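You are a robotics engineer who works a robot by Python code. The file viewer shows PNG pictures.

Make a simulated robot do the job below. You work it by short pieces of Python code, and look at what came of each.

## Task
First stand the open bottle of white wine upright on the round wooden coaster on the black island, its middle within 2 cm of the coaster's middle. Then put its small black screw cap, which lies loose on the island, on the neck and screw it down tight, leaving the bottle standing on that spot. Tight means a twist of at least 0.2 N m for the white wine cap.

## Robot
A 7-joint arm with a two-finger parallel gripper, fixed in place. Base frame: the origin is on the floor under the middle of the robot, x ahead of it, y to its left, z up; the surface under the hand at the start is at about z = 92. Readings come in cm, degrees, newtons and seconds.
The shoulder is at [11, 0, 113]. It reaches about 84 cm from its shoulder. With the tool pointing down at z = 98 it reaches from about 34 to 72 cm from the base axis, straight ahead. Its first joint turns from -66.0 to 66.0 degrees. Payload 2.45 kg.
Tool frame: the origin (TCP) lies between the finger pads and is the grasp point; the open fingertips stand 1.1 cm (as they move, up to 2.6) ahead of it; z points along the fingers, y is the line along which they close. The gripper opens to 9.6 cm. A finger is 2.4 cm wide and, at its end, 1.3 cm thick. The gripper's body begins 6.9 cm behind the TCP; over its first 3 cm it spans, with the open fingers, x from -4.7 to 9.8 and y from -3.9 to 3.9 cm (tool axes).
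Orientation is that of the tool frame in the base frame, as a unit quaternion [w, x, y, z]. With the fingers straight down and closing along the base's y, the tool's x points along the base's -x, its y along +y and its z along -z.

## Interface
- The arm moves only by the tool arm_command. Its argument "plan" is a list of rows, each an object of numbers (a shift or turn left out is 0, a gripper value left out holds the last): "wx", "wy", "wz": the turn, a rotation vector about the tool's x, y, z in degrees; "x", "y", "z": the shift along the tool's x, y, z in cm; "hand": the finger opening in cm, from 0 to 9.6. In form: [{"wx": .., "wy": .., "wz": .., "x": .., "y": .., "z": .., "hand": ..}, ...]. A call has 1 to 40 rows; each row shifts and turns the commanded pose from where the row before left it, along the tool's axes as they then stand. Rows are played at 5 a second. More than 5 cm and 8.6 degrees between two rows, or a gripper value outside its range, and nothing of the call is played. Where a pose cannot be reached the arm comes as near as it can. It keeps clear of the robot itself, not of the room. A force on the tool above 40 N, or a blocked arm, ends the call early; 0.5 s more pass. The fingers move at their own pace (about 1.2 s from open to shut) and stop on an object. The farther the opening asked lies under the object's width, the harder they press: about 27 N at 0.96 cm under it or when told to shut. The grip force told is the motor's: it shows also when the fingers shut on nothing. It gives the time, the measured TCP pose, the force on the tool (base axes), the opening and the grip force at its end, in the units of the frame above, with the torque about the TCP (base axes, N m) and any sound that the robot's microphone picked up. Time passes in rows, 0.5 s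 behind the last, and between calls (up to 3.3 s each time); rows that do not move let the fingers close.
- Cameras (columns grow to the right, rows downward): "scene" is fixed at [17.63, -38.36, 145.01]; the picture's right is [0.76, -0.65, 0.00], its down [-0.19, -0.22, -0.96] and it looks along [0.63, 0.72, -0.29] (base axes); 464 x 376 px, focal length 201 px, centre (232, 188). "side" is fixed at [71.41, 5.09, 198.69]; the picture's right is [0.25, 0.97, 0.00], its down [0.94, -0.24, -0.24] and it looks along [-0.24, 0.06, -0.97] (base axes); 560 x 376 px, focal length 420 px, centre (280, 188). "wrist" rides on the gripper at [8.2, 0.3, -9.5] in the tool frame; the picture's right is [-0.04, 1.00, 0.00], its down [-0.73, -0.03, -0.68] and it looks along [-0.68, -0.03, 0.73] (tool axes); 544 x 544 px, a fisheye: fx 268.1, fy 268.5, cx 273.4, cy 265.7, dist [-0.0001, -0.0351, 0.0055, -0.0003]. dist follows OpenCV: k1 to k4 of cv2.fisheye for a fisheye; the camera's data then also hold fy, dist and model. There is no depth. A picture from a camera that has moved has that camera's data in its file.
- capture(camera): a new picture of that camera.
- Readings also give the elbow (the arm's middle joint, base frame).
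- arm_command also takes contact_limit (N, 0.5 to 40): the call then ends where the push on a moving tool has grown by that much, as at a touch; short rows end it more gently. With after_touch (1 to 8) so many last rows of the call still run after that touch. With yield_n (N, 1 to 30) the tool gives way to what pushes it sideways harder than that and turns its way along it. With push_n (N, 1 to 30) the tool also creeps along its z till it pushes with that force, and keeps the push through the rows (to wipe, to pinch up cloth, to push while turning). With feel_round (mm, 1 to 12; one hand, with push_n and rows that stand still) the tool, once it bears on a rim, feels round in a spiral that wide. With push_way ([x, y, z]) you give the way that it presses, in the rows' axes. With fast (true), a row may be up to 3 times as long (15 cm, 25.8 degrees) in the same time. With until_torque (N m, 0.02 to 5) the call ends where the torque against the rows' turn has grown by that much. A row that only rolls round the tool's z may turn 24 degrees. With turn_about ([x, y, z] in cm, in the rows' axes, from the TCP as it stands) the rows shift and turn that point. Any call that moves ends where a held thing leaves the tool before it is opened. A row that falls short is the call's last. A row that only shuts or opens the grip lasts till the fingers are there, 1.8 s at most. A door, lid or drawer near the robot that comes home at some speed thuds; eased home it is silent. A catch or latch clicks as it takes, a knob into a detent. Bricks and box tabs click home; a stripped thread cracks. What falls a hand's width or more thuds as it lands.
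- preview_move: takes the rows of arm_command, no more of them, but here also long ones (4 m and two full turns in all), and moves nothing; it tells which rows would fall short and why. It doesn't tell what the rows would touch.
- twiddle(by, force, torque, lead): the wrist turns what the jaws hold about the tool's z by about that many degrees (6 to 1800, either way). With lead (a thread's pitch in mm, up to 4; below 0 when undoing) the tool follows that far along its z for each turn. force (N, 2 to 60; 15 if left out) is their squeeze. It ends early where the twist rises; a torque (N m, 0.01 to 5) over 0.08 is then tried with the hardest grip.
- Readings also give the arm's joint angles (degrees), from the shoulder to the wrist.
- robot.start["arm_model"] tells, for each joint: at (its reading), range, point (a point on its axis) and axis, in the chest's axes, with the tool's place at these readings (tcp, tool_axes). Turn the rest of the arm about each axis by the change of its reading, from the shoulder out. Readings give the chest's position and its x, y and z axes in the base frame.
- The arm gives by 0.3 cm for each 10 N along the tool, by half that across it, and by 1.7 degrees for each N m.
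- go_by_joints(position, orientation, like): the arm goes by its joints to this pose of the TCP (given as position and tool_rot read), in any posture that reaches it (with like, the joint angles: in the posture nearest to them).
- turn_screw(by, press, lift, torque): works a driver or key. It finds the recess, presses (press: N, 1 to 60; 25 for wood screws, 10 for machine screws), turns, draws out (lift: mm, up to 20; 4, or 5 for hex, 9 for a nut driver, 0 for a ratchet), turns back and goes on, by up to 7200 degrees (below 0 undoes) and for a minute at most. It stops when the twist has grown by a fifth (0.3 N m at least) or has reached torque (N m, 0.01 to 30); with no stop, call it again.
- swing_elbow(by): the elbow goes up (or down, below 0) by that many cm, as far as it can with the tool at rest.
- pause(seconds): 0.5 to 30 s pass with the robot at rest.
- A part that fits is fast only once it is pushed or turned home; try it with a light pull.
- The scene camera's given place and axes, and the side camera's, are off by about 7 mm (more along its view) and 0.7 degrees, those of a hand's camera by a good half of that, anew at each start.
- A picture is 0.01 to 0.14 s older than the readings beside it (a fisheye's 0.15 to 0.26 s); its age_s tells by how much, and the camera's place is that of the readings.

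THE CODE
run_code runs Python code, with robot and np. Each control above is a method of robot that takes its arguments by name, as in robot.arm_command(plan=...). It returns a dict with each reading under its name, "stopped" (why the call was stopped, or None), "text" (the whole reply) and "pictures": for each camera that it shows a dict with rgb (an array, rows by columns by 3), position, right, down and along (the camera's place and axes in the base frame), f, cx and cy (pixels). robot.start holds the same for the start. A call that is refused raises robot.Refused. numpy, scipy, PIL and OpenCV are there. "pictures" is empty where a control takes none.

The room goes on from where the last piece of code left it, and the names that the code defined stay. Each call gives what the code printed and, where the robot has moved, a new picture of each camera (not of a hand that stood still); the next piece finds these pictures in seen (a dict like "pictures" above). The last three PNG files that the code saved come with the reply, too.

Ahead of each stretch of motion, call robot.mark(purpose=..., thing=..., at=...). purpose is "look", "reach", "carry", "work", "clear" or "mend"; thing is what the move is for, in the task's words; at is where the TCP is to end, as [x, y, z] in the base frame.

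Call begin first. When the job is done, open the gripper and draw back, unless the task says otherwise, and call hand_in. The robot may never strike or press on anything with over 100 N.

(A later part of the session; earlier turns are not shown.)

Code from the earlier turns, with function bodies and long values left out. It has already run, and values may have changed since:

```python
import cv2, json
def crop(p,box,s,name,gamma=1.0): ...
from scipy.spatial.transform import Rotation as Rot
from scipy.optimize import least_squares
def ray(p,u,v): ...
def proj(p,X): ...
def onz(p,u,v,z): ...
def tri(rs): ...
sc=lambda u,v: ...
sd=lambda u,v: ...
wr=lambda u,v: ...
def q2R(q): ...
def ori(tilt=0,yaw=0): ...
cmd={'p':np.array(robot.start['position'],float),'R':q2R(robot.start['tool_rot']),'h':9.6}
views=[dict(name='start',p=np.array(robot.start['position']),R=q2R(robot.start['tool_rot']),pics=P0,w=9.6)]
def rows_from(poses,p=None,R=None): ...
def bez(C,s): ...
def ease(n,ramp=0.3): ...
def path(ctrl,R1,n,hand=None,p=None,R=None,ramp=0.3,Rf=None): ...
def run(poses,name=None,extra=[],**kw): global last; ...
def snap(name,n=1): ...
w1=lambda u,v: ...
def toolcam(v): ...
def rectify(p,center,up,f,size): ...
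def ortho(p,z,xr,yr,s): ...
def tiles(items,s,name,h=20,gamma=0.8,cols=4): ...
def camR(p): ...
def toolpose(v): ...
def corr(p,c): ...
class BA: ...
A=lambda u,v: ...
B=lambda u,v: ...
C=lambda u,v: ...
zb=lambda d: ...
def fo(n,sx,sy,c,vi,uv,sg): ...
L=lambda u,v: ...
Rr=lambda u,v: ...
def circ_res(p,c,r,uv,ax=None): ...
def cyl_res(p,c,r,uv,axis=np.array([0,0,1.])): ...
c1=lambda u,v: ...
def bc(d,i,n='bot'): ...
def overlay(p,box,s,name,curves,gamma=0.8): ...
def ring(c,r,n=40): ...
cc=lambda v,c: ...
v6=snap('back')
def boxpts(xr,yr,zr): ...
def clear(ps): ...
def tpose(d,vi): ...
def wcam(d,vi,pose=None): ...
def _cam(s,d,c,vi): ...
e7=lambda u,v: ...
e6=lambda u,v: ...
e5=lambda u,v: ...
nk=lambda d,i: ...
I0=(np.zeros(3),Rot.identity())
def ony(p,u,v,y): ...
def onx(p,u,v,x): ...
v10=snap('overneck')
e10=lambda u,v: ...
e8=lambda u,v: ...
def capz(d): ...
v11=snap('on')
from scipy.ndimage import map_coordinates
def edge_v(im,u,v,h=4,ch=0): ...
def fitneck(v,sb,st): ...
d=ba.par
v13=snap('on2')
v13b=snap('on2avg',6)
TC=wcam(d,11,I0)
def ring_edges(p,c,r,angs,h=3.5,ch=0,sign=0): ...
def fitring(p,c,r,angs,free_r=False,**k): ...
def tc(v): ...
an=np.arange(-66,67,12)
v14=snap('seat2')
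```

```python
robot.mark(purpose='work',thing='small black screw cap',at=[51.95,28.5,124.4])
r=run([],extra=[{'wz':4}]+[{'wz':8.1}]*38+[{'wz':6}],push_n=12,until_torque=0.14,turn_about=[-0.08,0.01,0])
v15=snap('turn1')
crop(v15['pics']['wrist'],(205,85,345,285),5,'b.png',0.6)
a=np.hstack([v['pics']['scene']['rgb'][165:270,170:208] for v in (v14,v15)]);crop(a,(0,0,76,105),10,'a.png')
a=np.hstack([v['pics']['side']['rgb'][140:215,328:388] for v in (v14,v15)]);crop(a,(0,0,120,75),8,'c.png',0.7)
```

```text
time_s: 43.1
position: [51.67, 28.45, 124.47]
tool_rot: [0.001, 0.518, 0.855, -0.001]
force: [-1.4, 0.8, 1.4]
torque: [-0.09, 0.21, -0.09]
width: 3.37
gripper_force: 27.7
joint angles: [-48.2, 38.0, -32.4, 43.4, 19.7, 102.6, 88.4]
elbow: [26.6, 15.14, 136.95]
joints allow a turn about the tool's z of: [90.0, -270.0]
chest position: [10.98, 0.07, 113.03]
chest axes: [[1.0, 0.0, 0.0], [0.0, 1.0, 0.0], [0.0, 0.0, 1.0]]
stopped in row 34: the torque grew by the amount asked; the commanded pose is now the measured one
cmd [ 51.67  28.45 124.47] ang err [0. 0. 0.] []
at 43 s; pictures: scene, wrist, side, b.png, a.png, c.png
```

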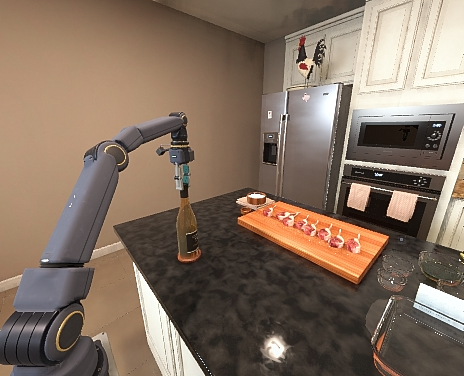

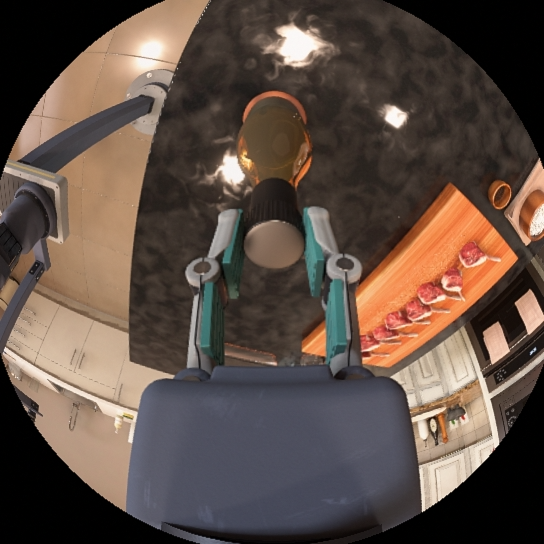

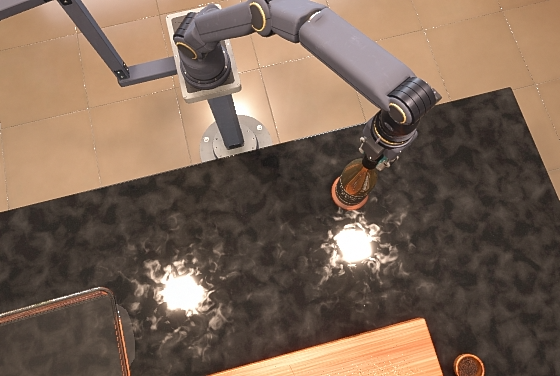

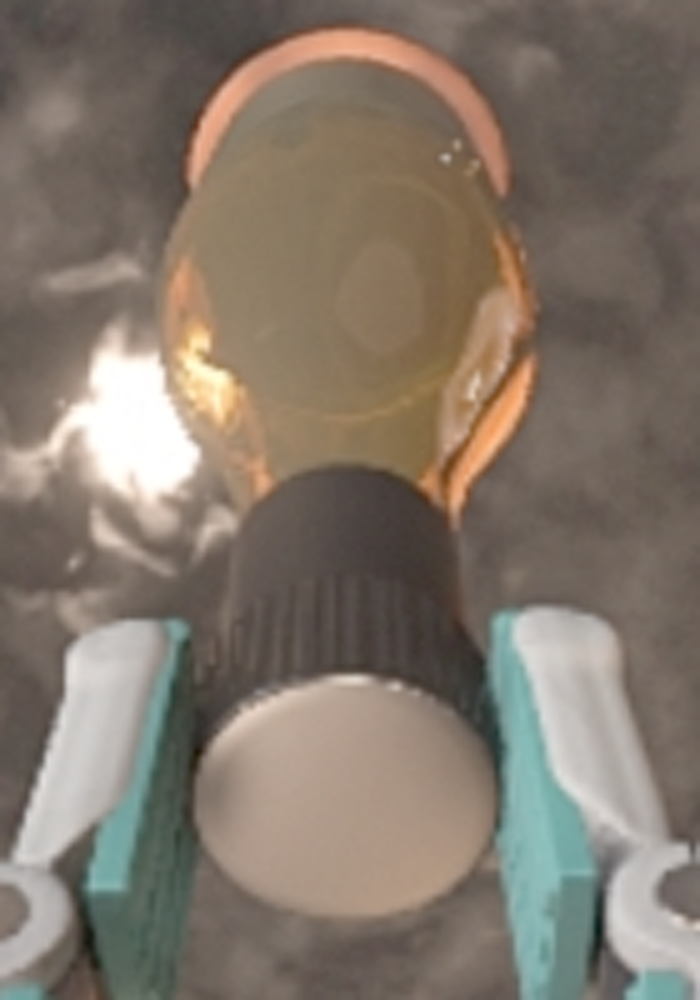

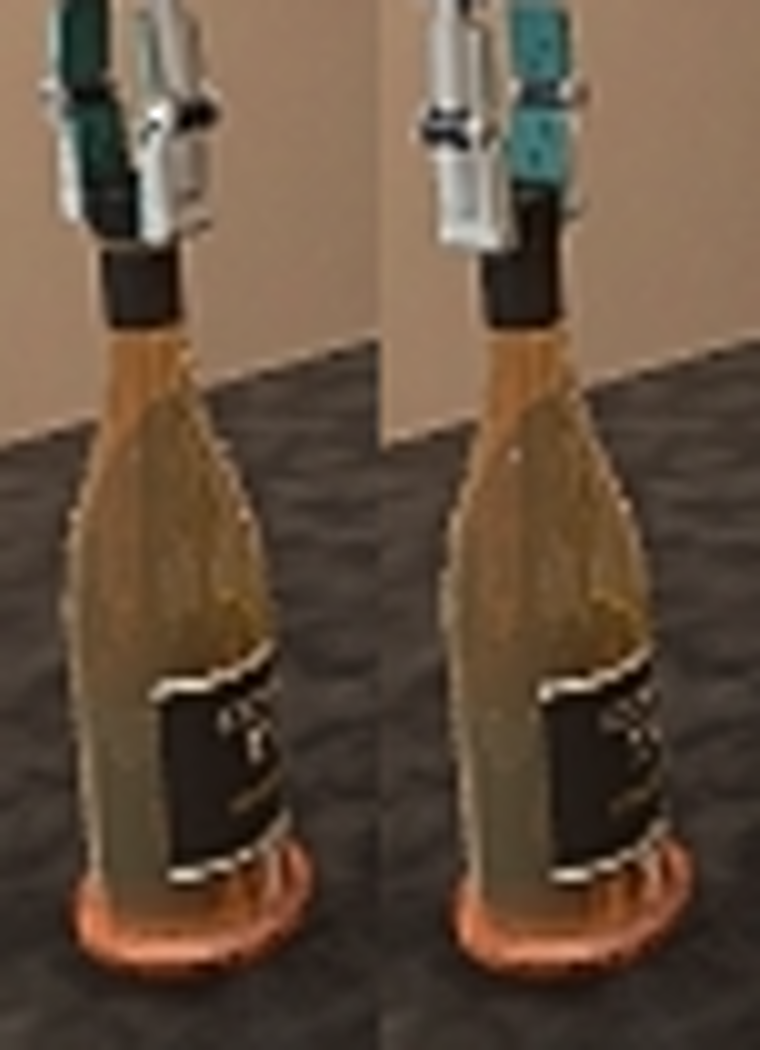

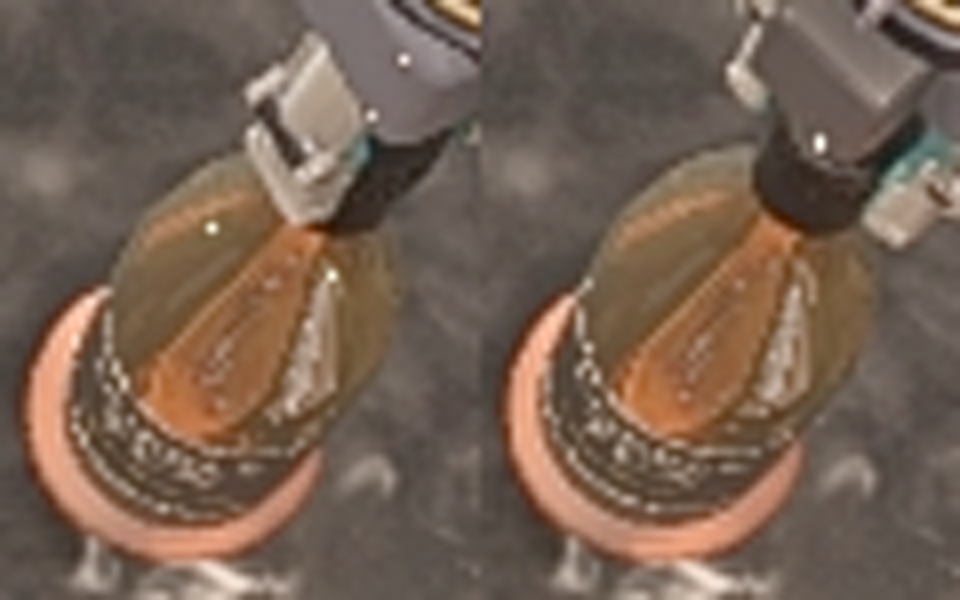

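```python
r=robot.pause(seconds=0.8);print(r['text'])
print(Rot.from_matrix((v15['R']*ori(0,0).inv()).as_matrix()).as_euler('zyx',degrees=True))
def shift(a,b,box,s=8):
    x0,y0,x1,y1=box
    f=lambda im:cv2.resize(cv2.cvtColor(im,cv2.COLOR_RGB2GRAY).astype(np.float32),None,fx=s,fy=s,interpolation=cv2.INTER_CUBIC)
    T=f(a)[y0*s:y1*s,x0*s:x1*s];S=f(b)[(y0-4)*s:(y1+4)*s,(x0-4)*s:(x1+4)*s]
    m=cv2.matchTemplate(S,T,cv2.TM_CCOEFF_NORMED);_,q,_,l=cv2.minMaxLoc(m);return np.array(l)/s-4,round(q,2)
def cmp(va,vb):
    a,b=va['pics']['side']['rgb'],vb['pics']['side']['rgb']
    print('side shoulder',shift(a,b,(358,168,372,176)),'label text',shift(a,b,(340,188,356,202)),'coaster',shift(a,b,(329,192,345,212)))
    a,b=va['pics']['scene']['rgb'],vb['pics']['scene']['rgb']
    print('scene neck',shift(a,b,(177,193,192,204)),'label',shift(a,b,(183,230,191,256)))
cmp(v10,v14);cmp(v10,v15)
for v in (v14,v15):
    p=tc(v);print(v['name'],fitring(p,[-.1,.03,v['p'][2]-nk(d,0)[2]],1.49,an,sign=1),fitring(p,[-.1,.03,0.88],1.64,an,sign=-1))
```

```text
time_s: 43.9
position: [51.68, 28.47, 124.48]
tool_rot: [0.0, 0.517, 0.856, -0.001]
force: [-0.7, -0.2, 0.8]
mean force: [-0.91, -0.2, 0.94]
torque: [-0.07, 0.17, 0.01]
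width: 3.37
gripper_force: 27.3
joint angles: [-48.2, 38.0, -32.4, 43.4, 19.7, 102.5, 88.3]
elbow: [26.6, 15.14, 136.95]
chest position: [10.98, 0.07, 113.03]
chest axes: [[1.0, 0.0, 0.0], [0.0, 1.0, 0.0], [0.0, 0.0, 1.0]]
[-62.419  -0.039  -0.157]
side shoulder (array([0., 0.]), 0.86) label text (array([0., 0.]), 0.99) coaster (array([0., 0.]), 1.0)
scene neck (array([0., 0.]), 0.99) label (array([0., 0.]), 1.0)
side shoulder (array([-0.75, -0.25]), 0.91) label text (array([0.125, 0.125]), 0.77) coaster (array([0.   , 0.125]), 0.97)
scene neck (array([0., 0.]), 0.99) label (array([0.625, 0.   ]), 0.97)
seat2 (array([-0.078,  0.008,  6.392]), 1.49, 0.13) (array([-0.106,  0.013,  0.88 ]), 1.64, 0.24)
turn1 (array([-0.083,  0.004,  6.162]), 1.49, 0.44) (array([-0.147,  0.032,  0.88 ]), 1.64, 0.58)
at 44 s; pictures: scene, wrist, side
```

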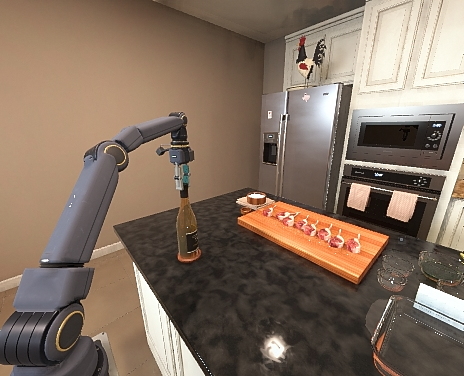

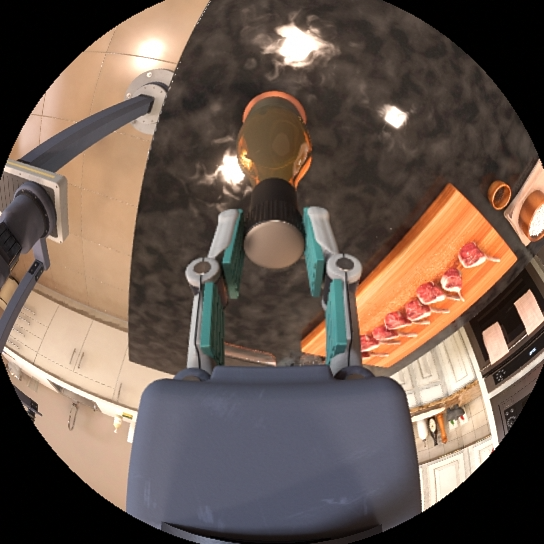

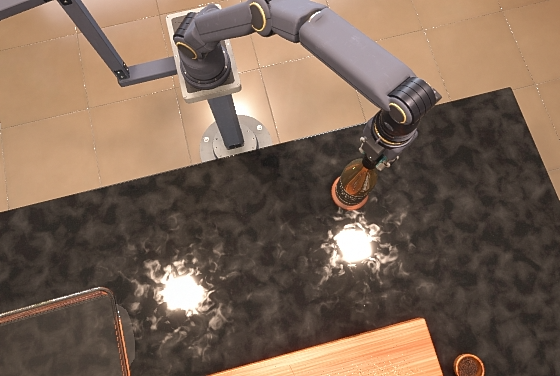

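```python
robot.mark(purpose='work',thing='small black screw cap',at=[51.7,28.5,124.4])
s=cmd['R'].inv().apply([0.06,0.03,0])
r=run([],extra=[{'x':float(s[0]),'y':float(s[1])},{'z':0},{'z':0},{'z':0}]+[{'wz':1.5}]*34,push_n=20,until_torque=0.30,turn_about=[-0.08,0.01,0])
v16=snap('turn2')
print((v16['R']*ori(0,0).inv()).as_euler('zyx',degrees=True))
cmp(v10,v16)
crop(v16['pics']['wrist'],(205,85,345,285),5,'b.png',0.6)
a=np.hstack([v['pics']['scene']['rgb'][165:270,170:208] for v in (v14,v15,v16)]);crop(a,(0,0,114,105),10,'a.png')
a=np.hstack([v['pics']['side']['rgb'][140:215,328:388] for v in (v14,v15,v16)]);crop(a,(0,0,180,75),8,'c.png',0.7)
```

```text
time_s: 46.5
position: [51.63, 28.42, 124.47]
tool_rot: [0.002, 0.55, 0.835, 0.004]
force: [0.5, 0.5, 0.8]
torque: [-0.01, 0.01, -0.05]
width: 3.37
gripper_force: 26.9
joint angles: [-49.0, 37.2, -33.1, 45.0, 19.7, 101.3, 92.5]
elbow: [25.96, 15.24, 137.24]
joints allow a turn about the tool's z of: [90.0, -280.0]
chest position: [10.98, 0.07, 113.03]
chest axes: [[1.0, 0.0, 0.0], [0.0, 1.0, 0.0], [0.0, 0.0, 1.0]]
stopped in row 9: the torque grew by the amount asked; the commanded pose is now the measured one
cmd [ 51.63  28.42 124.47] ang err [0. 0. 0.] []
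[-66.743  -0.444   0.257]
side shoulder (array([-0.75 , -0.375]), 0.92) label text (array([-0.125,  0.125]), 0.82) coaster (array([-0.125,  0.125]), 0.97)
scene neck (array([-0.125,  0.125]), 0.98) label (array([0.625, 0.   ]), 0.96)
at 47 s; pictures: scene, wrist, side, b.png, a.png, c.png
```

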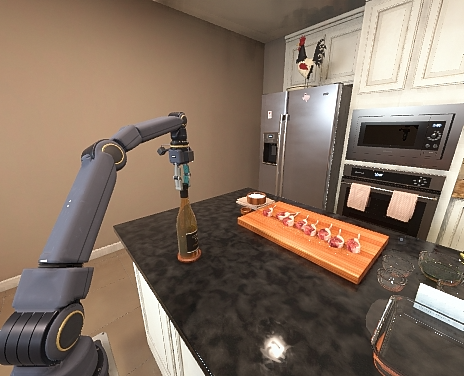

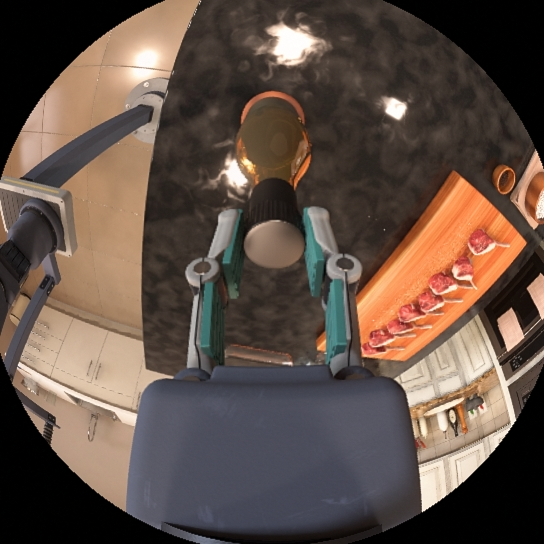

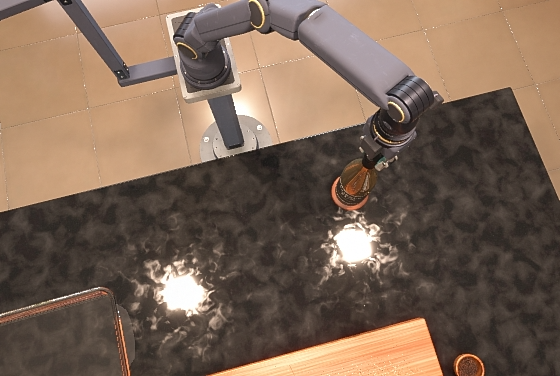

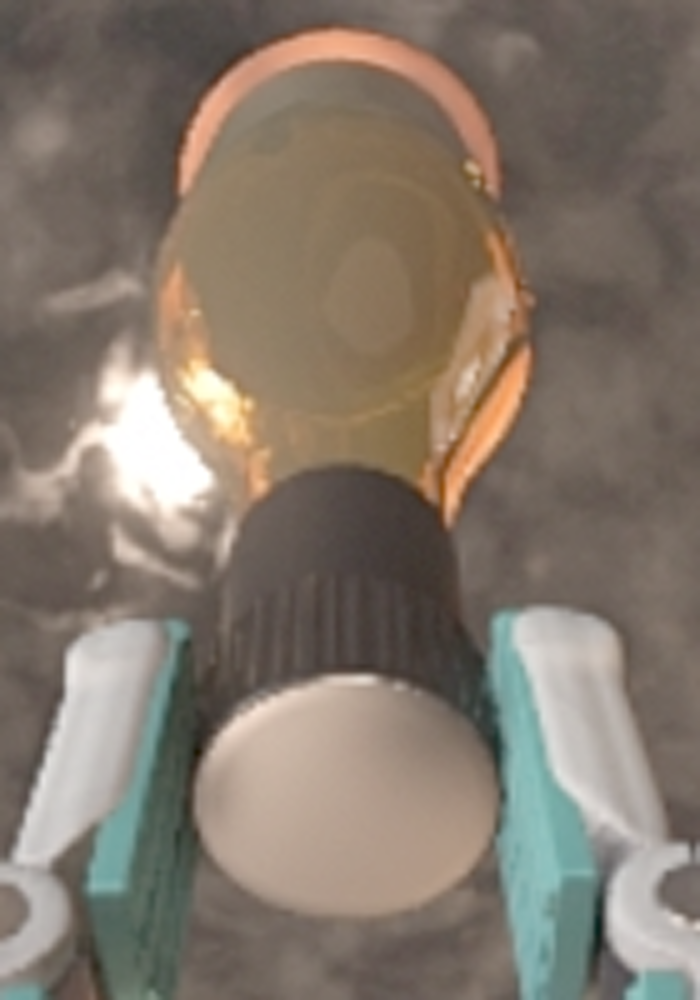

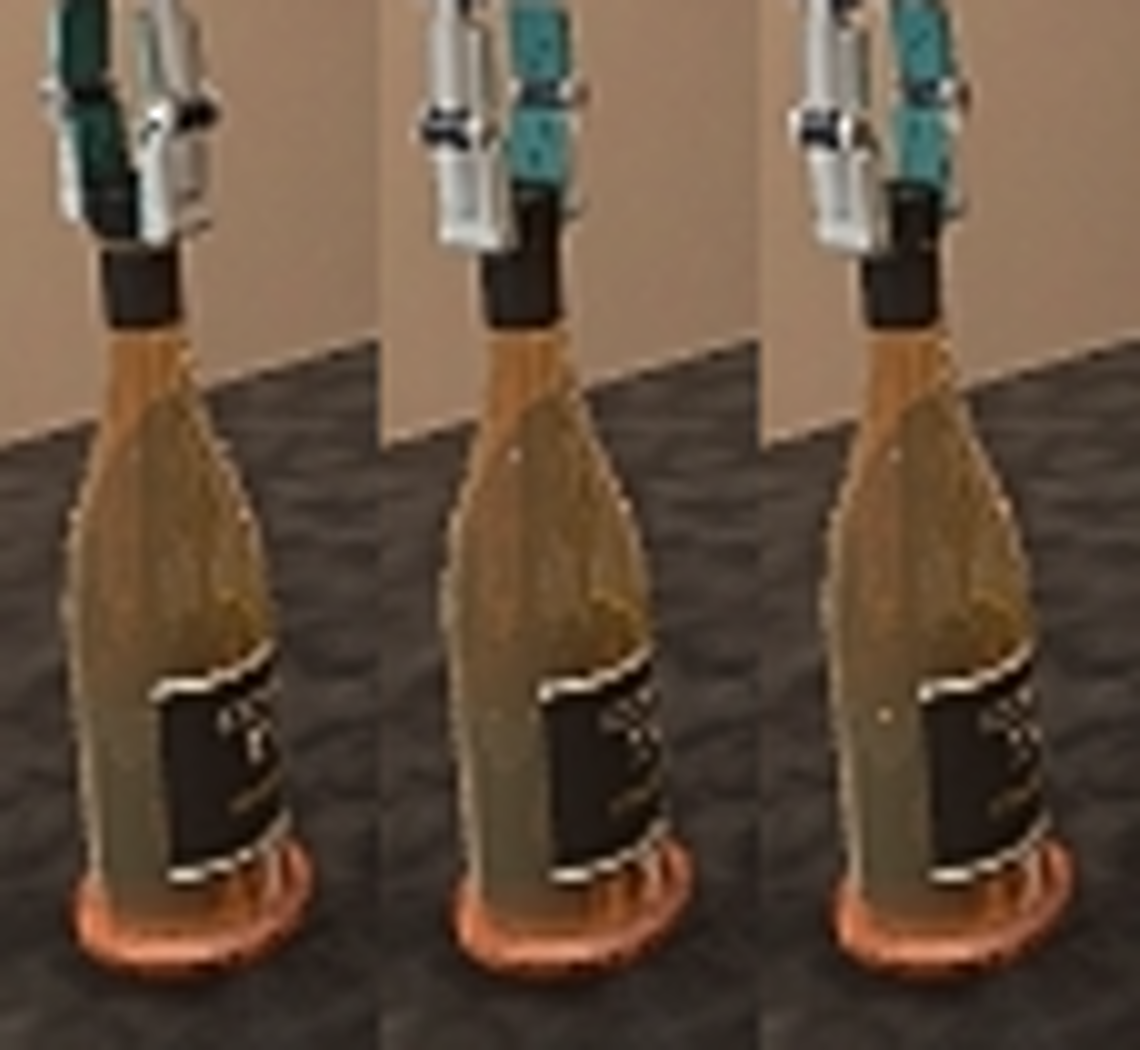

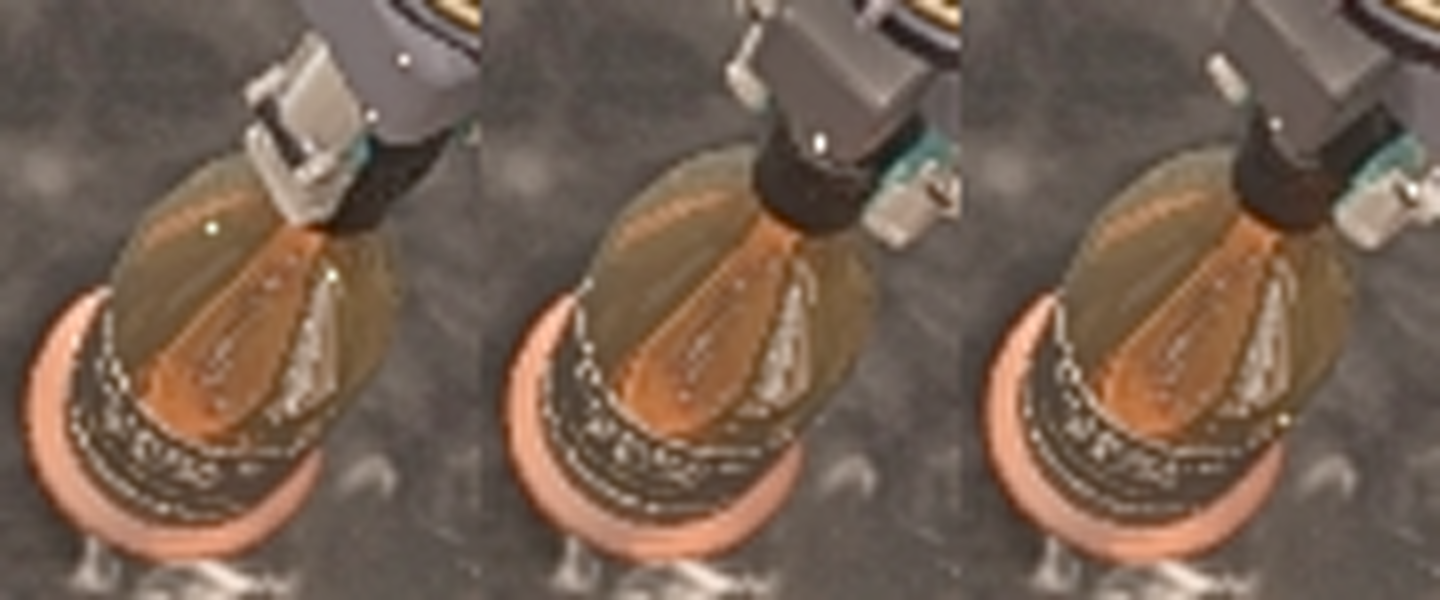

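```python
robot.mark(purpose='work',thing='small black screw cap',at=[51.7,28.5,124.4])
s=cmd['R'].inv().apply([0.08,0.05,0])
r=run([],extra=[{'x':float(s[0]),'y':float(s[1])},{'z':0},{'z':0}]+[{'wz':0.8}]*5,push_n=20,until_torque=0.5,turn_about=[-0.08,0.01,0])
v17=snap('turn3')
print((v17['R']*ori(0,0).inv()).as_euler('zyx',degrees=True))
cmp(v10,v17)
crop(v17['pics']['wrist'],(205,85,345,285),5,'b.png',0.6)
a=np.hstack([v['pics']['scene']['rgb'][165:270,170:208] for v in (v14,v16,v17)]);crop(a,(0,0,114,105),10,'a.png')
a=np.hstack([v['pics']['side']['rgb'][140:215,328:388] for v in (v14,v16,v17)]);crop(a,(0,0,180,75),8,'c.png',0.7)
```

```text
time_s: 49.2
position: [51.66, 28.42, 124.45]
tool_rot: [0.003, 0.574, 0.819, 0.006]
force: [-1.3, 0.1, 19.3]
torque: [-0.01, 0.08, 0.28]
width: 3.37
gripper_force: 26.9
joint angles: [-49.2, 37.2, -33.6, 45.2, 20.0, 101.0, 95.6]
elbow: [26.28, 15.04, 137.53]
joints allow a turn about the tool's z of: [80.0, -280.0]
chest position: [10.95, 0.06, 113.03]
chest axes: [[1.0, 0.0, 0.0003], [0.0, 1.0, 0.0001], [-0.0003, -0.0001, 1.0]]
cmd [ 51.66  28.42 124.45] ang err [0. 0. 0.] []
[-70.048  -0.676   0.366]
side shoulder (array([-0.625, -0.375]), 0.77) label text (array([-0.375,  0.   ]), 0.85) coaster (array([-0.125,  0.125]), 0.97)
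scene neck (array([0.   , 0.125]), 0.99) label (array([0.375, 0.125]), 0.95)
at 49 s; pictures: scene, wrist, side, b.png, a.png, c.png
```

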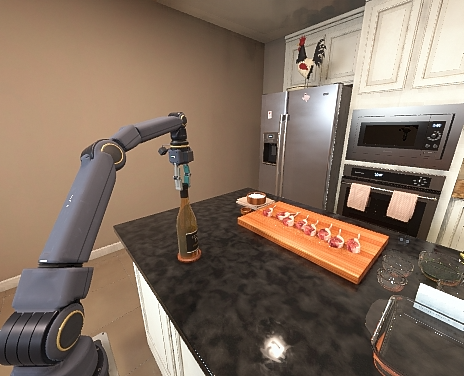

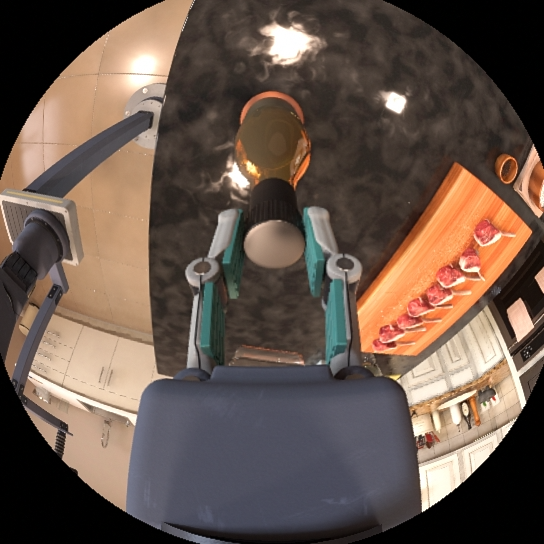

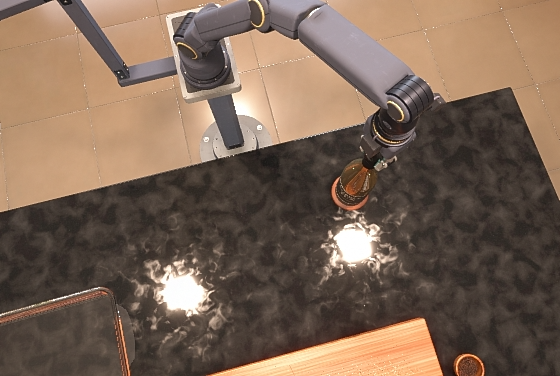

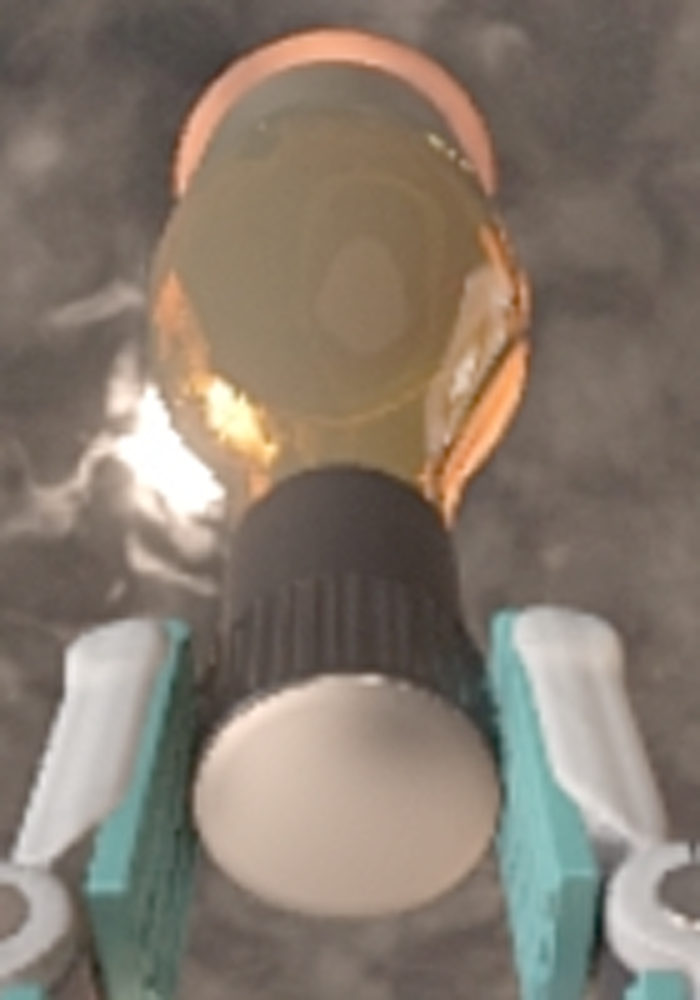

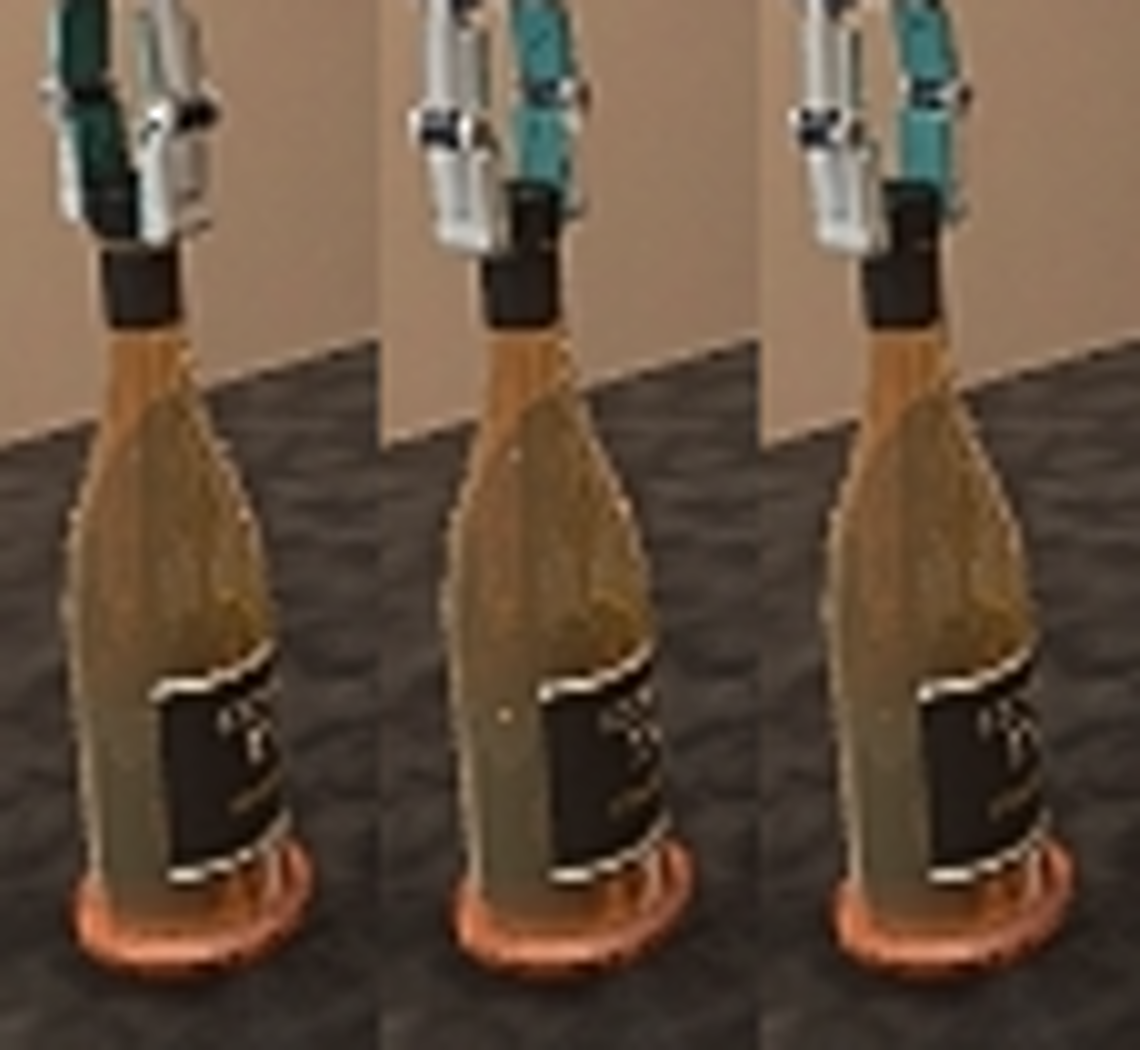

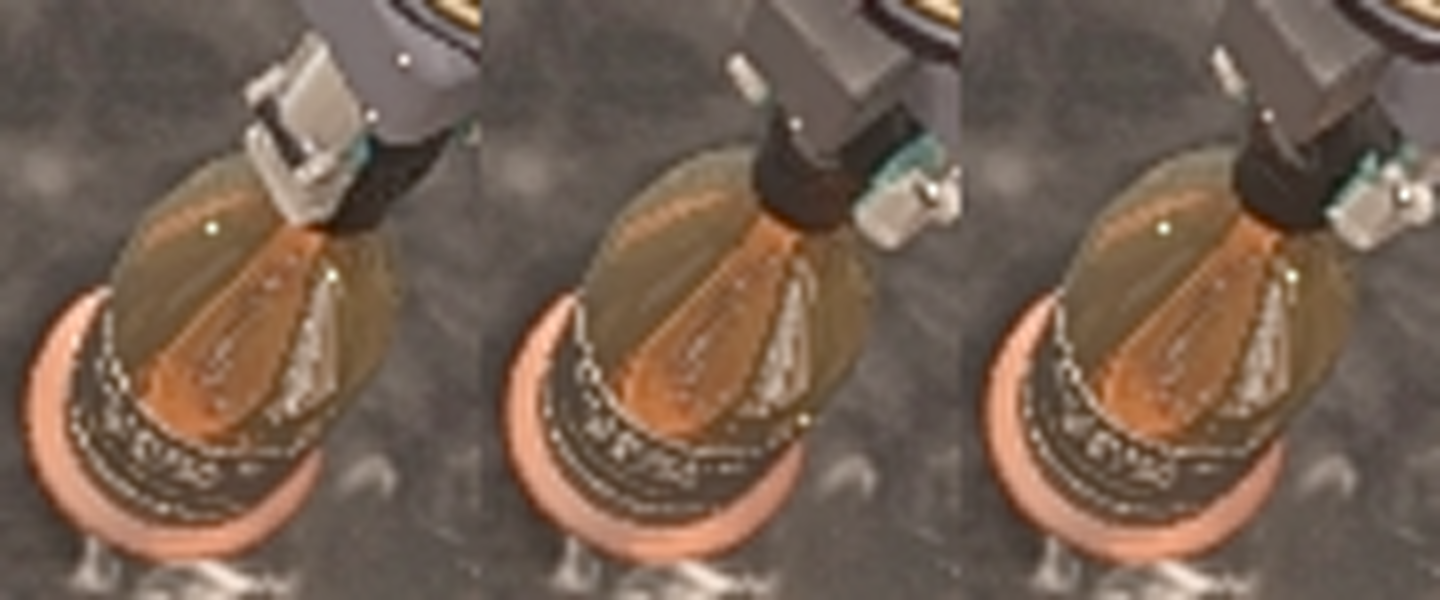

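```python
T=[]
for i in range(3):
    r=robot.pause(seconds=0.5);T.append(r['torque']);print(r['torque'],r['mean force'])
print(np.mean(T,0))
def unwrap(v,cam,c,angs,zs,r=4.03):
    p=cc(v,cam);A_,Z=np.meshgrid(np.radians(angs),zs)
    m=proj(p,np.stack([c[0]+r*np.cos(A_).ravel(),c[1]+r*np.sin(A_).ravel(),Z.ravel()],1))
    g=cv2.GaussianBlur(p['rgb'].astype(np.float32).mean(2),(0,0),0.7)
    return map_coordinates(g,[m[:,1]-.5,m[:,0]-.5],order=3).reshape(Z.shape)
zs_=np.arange(103,96,-.15)
for cam,angs in (('scene',np.arange(-145,-70,1.)),('side',np.arange(-110,-30,1.))):
    ref=unwrap(v15,cam,[51.8,28.4],angs,zs_)
    for v in (v14,v16,v17):
        ds=np.arange(-8,8,.2);sc_=[np.corrcoef(ref.ravel(),unwrap(v,cam,[51.8,28.4],angs+x,zs_).ravel())[0,1] for x in ds]
        print(cam,v['name'],round(ds[np.argmax(sc_)],1),round(max(sc_),3))
```

```text
[-0.03, 0.17, 0.14] [-0.4, 0.29, 19.83]
[0.0, 0.18, 0.14] [-0.04, 0.38, 20.17]
[-0.05, 0.12, 0.06] [-0.15, 0.54, 19.83]
[-0.027  0.157  0.113]
scene seat2 -2.8 0.985
scene turn2 0.0 0.999
scene turn3 -1.4 0.994
side seat2 -2.2 0.81
side turn2 -0.4 0.913
side turn3 -2.2 0.87
at 51 s; pictures: scene, wrist, side
```

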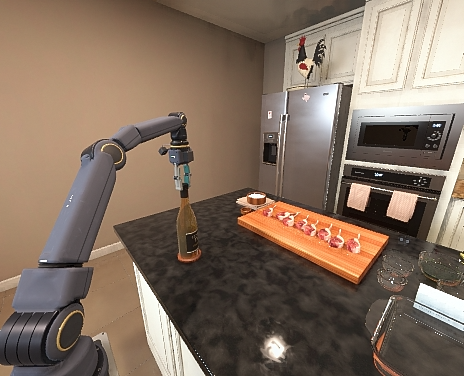

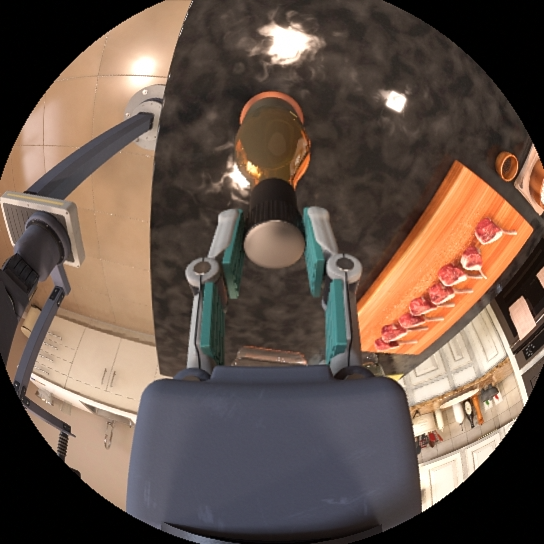

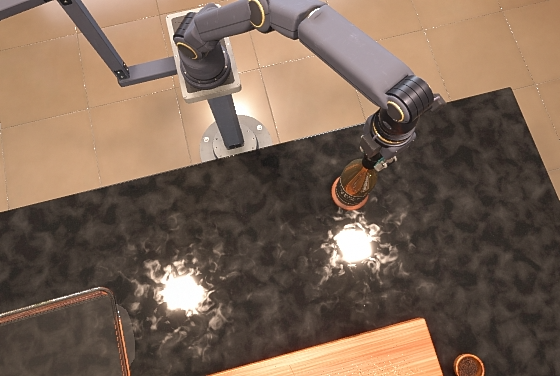

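```python
end=np.array([41.,19.,131.5])
robot.mark(purpose='clear',thing='small black screw cap',at=end.tolist())
p=cmd['p'].copy()
ps=path([p+[0,0,4.5],p+[-1.5,-1.2,5],end],cmd['R'],11,ramp=0.45)
rows=[{'z':-.3},{'z':-.28},{'z':0},{'hand':8.0}]+rows_from(ps)
print(np.array([q for q,_,_ in ps]))
pv=robot.preview_move(plan=rows)['text'];print(pv)
if pv.startswith('every row'):
    r=robot.arm_command(plan=rows);last=r;print(r['text'])
    v18=snap('end')
    cmp(v10,v18)
    a=np.hstack([v['pics']['scene']['rgb'][170:270,170:208] for v in (v10,v18)]);crop(a,(0,0,76,100),11,'a.png',0.8)
    a=np.hstack([v['pics']['side']['rgb'][140:215,328:388] for v in (views[0],v6,v18)]);crop(a,(0,0,180,75),8,'c.png',0.7)
    W=wcam(d,len(views)-1);u,v_=proj(W,np.r_[d['nk'],112])[0].astype(int)
    crop(W,(max(u-90,0),max(v_-90,0),u+90,v_+90),6,'b.png',0.6)
```

```text
[[ 51.656  28.417 124.823]
 [ 51.586  28.359 125.899]
 [ 51.146  27.987 127.464]
 [ 49.924  26.932 128.791]
 [ 48.281  25.49  129.6  ]
 [ 46.565  23.971 130.156]
 [ 44.854  22.448 130.607]
 [ 43.302  21.062 130.978]
 [ 42.067  19.957 131.26 ]
 [ 41.274  19.245 131.439]
 [ 41.     19.    131.5  ]]
every row is in reach
time_s: 55.2
position: [41.02, 19.18, 130.99]
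tool_rot: [0.003, 0.577, 0.817, 0.005]
force: [0.6, -0.4, 0.4]
torque: [0.02, 0.02, 0.02]
width: 8.08
gripper_force: 0.1
joint angles: [-55.4, 7.4, -26.8, 73.1, 3.3, 99.5, 99.9]
elbow: [15.95, 4.65, 144.46]
joints allow a turn about the tool's z of: [70.0, -270.0]
chest position: [10.98, 0.07, 113.03]
chest axes: [[1.0, 0.0, 0.0], [0.0, 1.0, 0.0], [0.0, 0.0, 1.0]]
side shoulder (array([-0.75 , -0.125]), 0.92) label text (array([-0.5,  0. ]), 0.85) coaster (array([-0.25,  0.  ]), 0.96)
scene neck (array([0.   , 0.125]), 0.99) label (array([0.25, 0.  ]), 0.96)
at 55 s; pictures: scene, wrist, side, a.png, c.png, b.png
```

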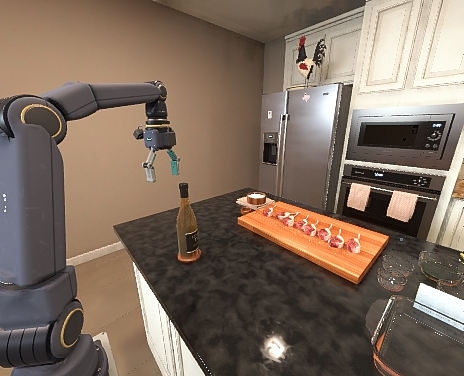

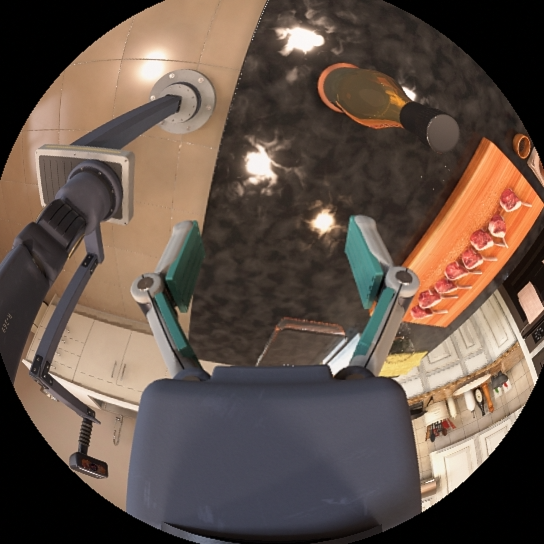

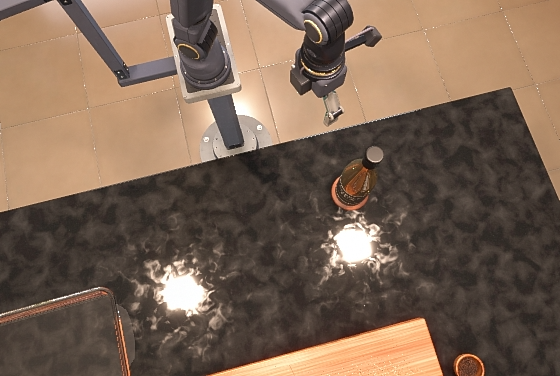

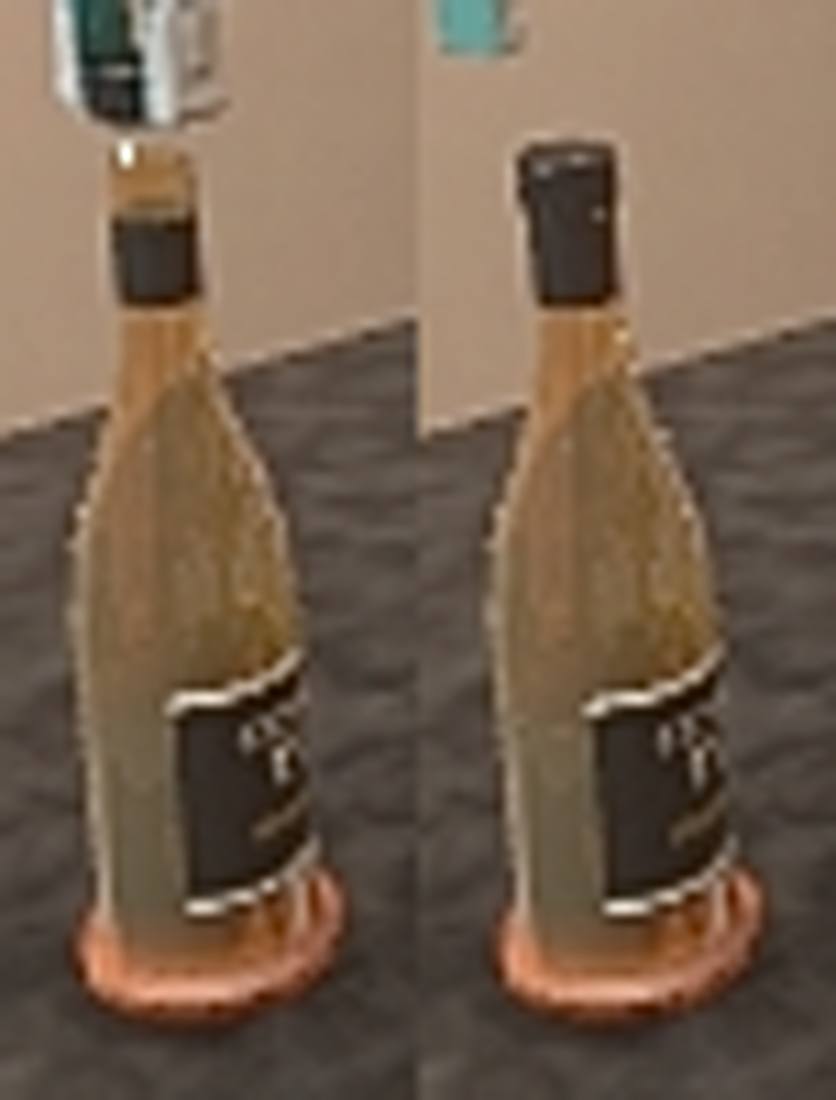

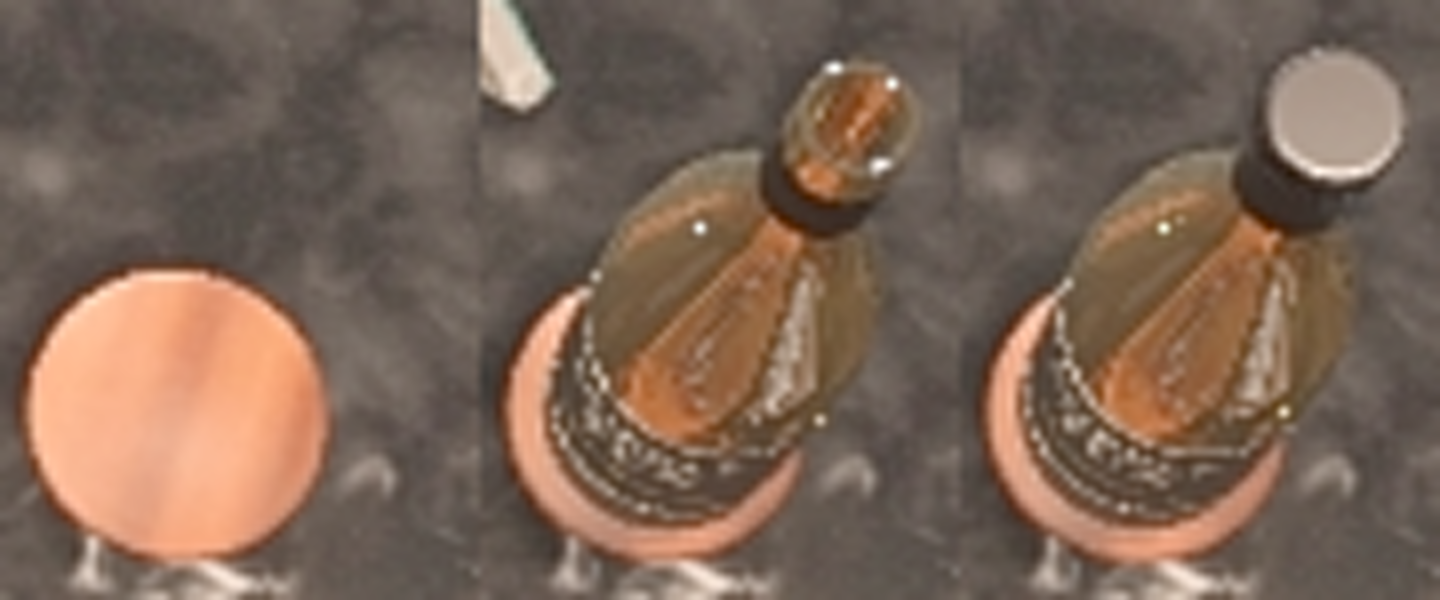

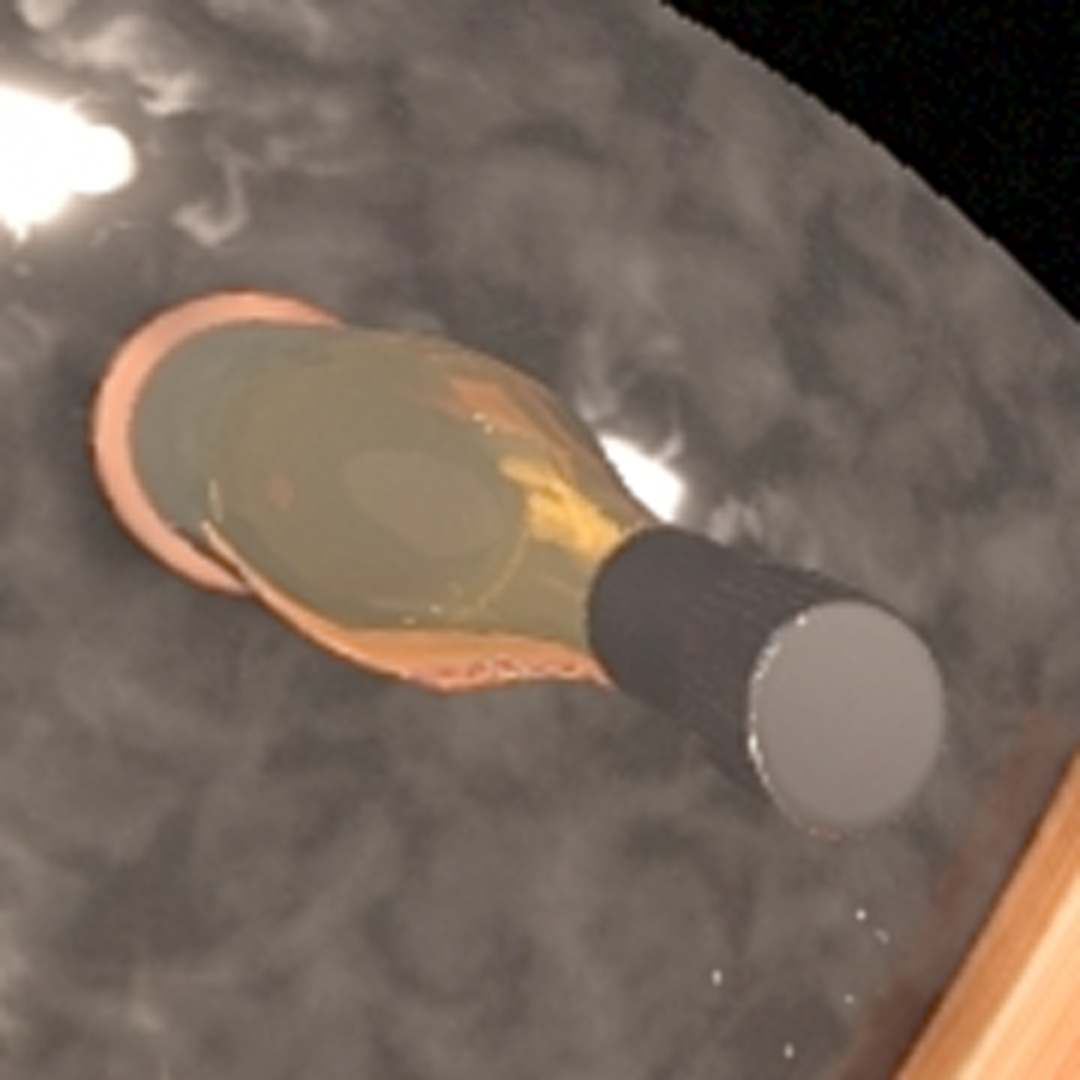

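Request:
hand_in()

```text
Handed in.
```

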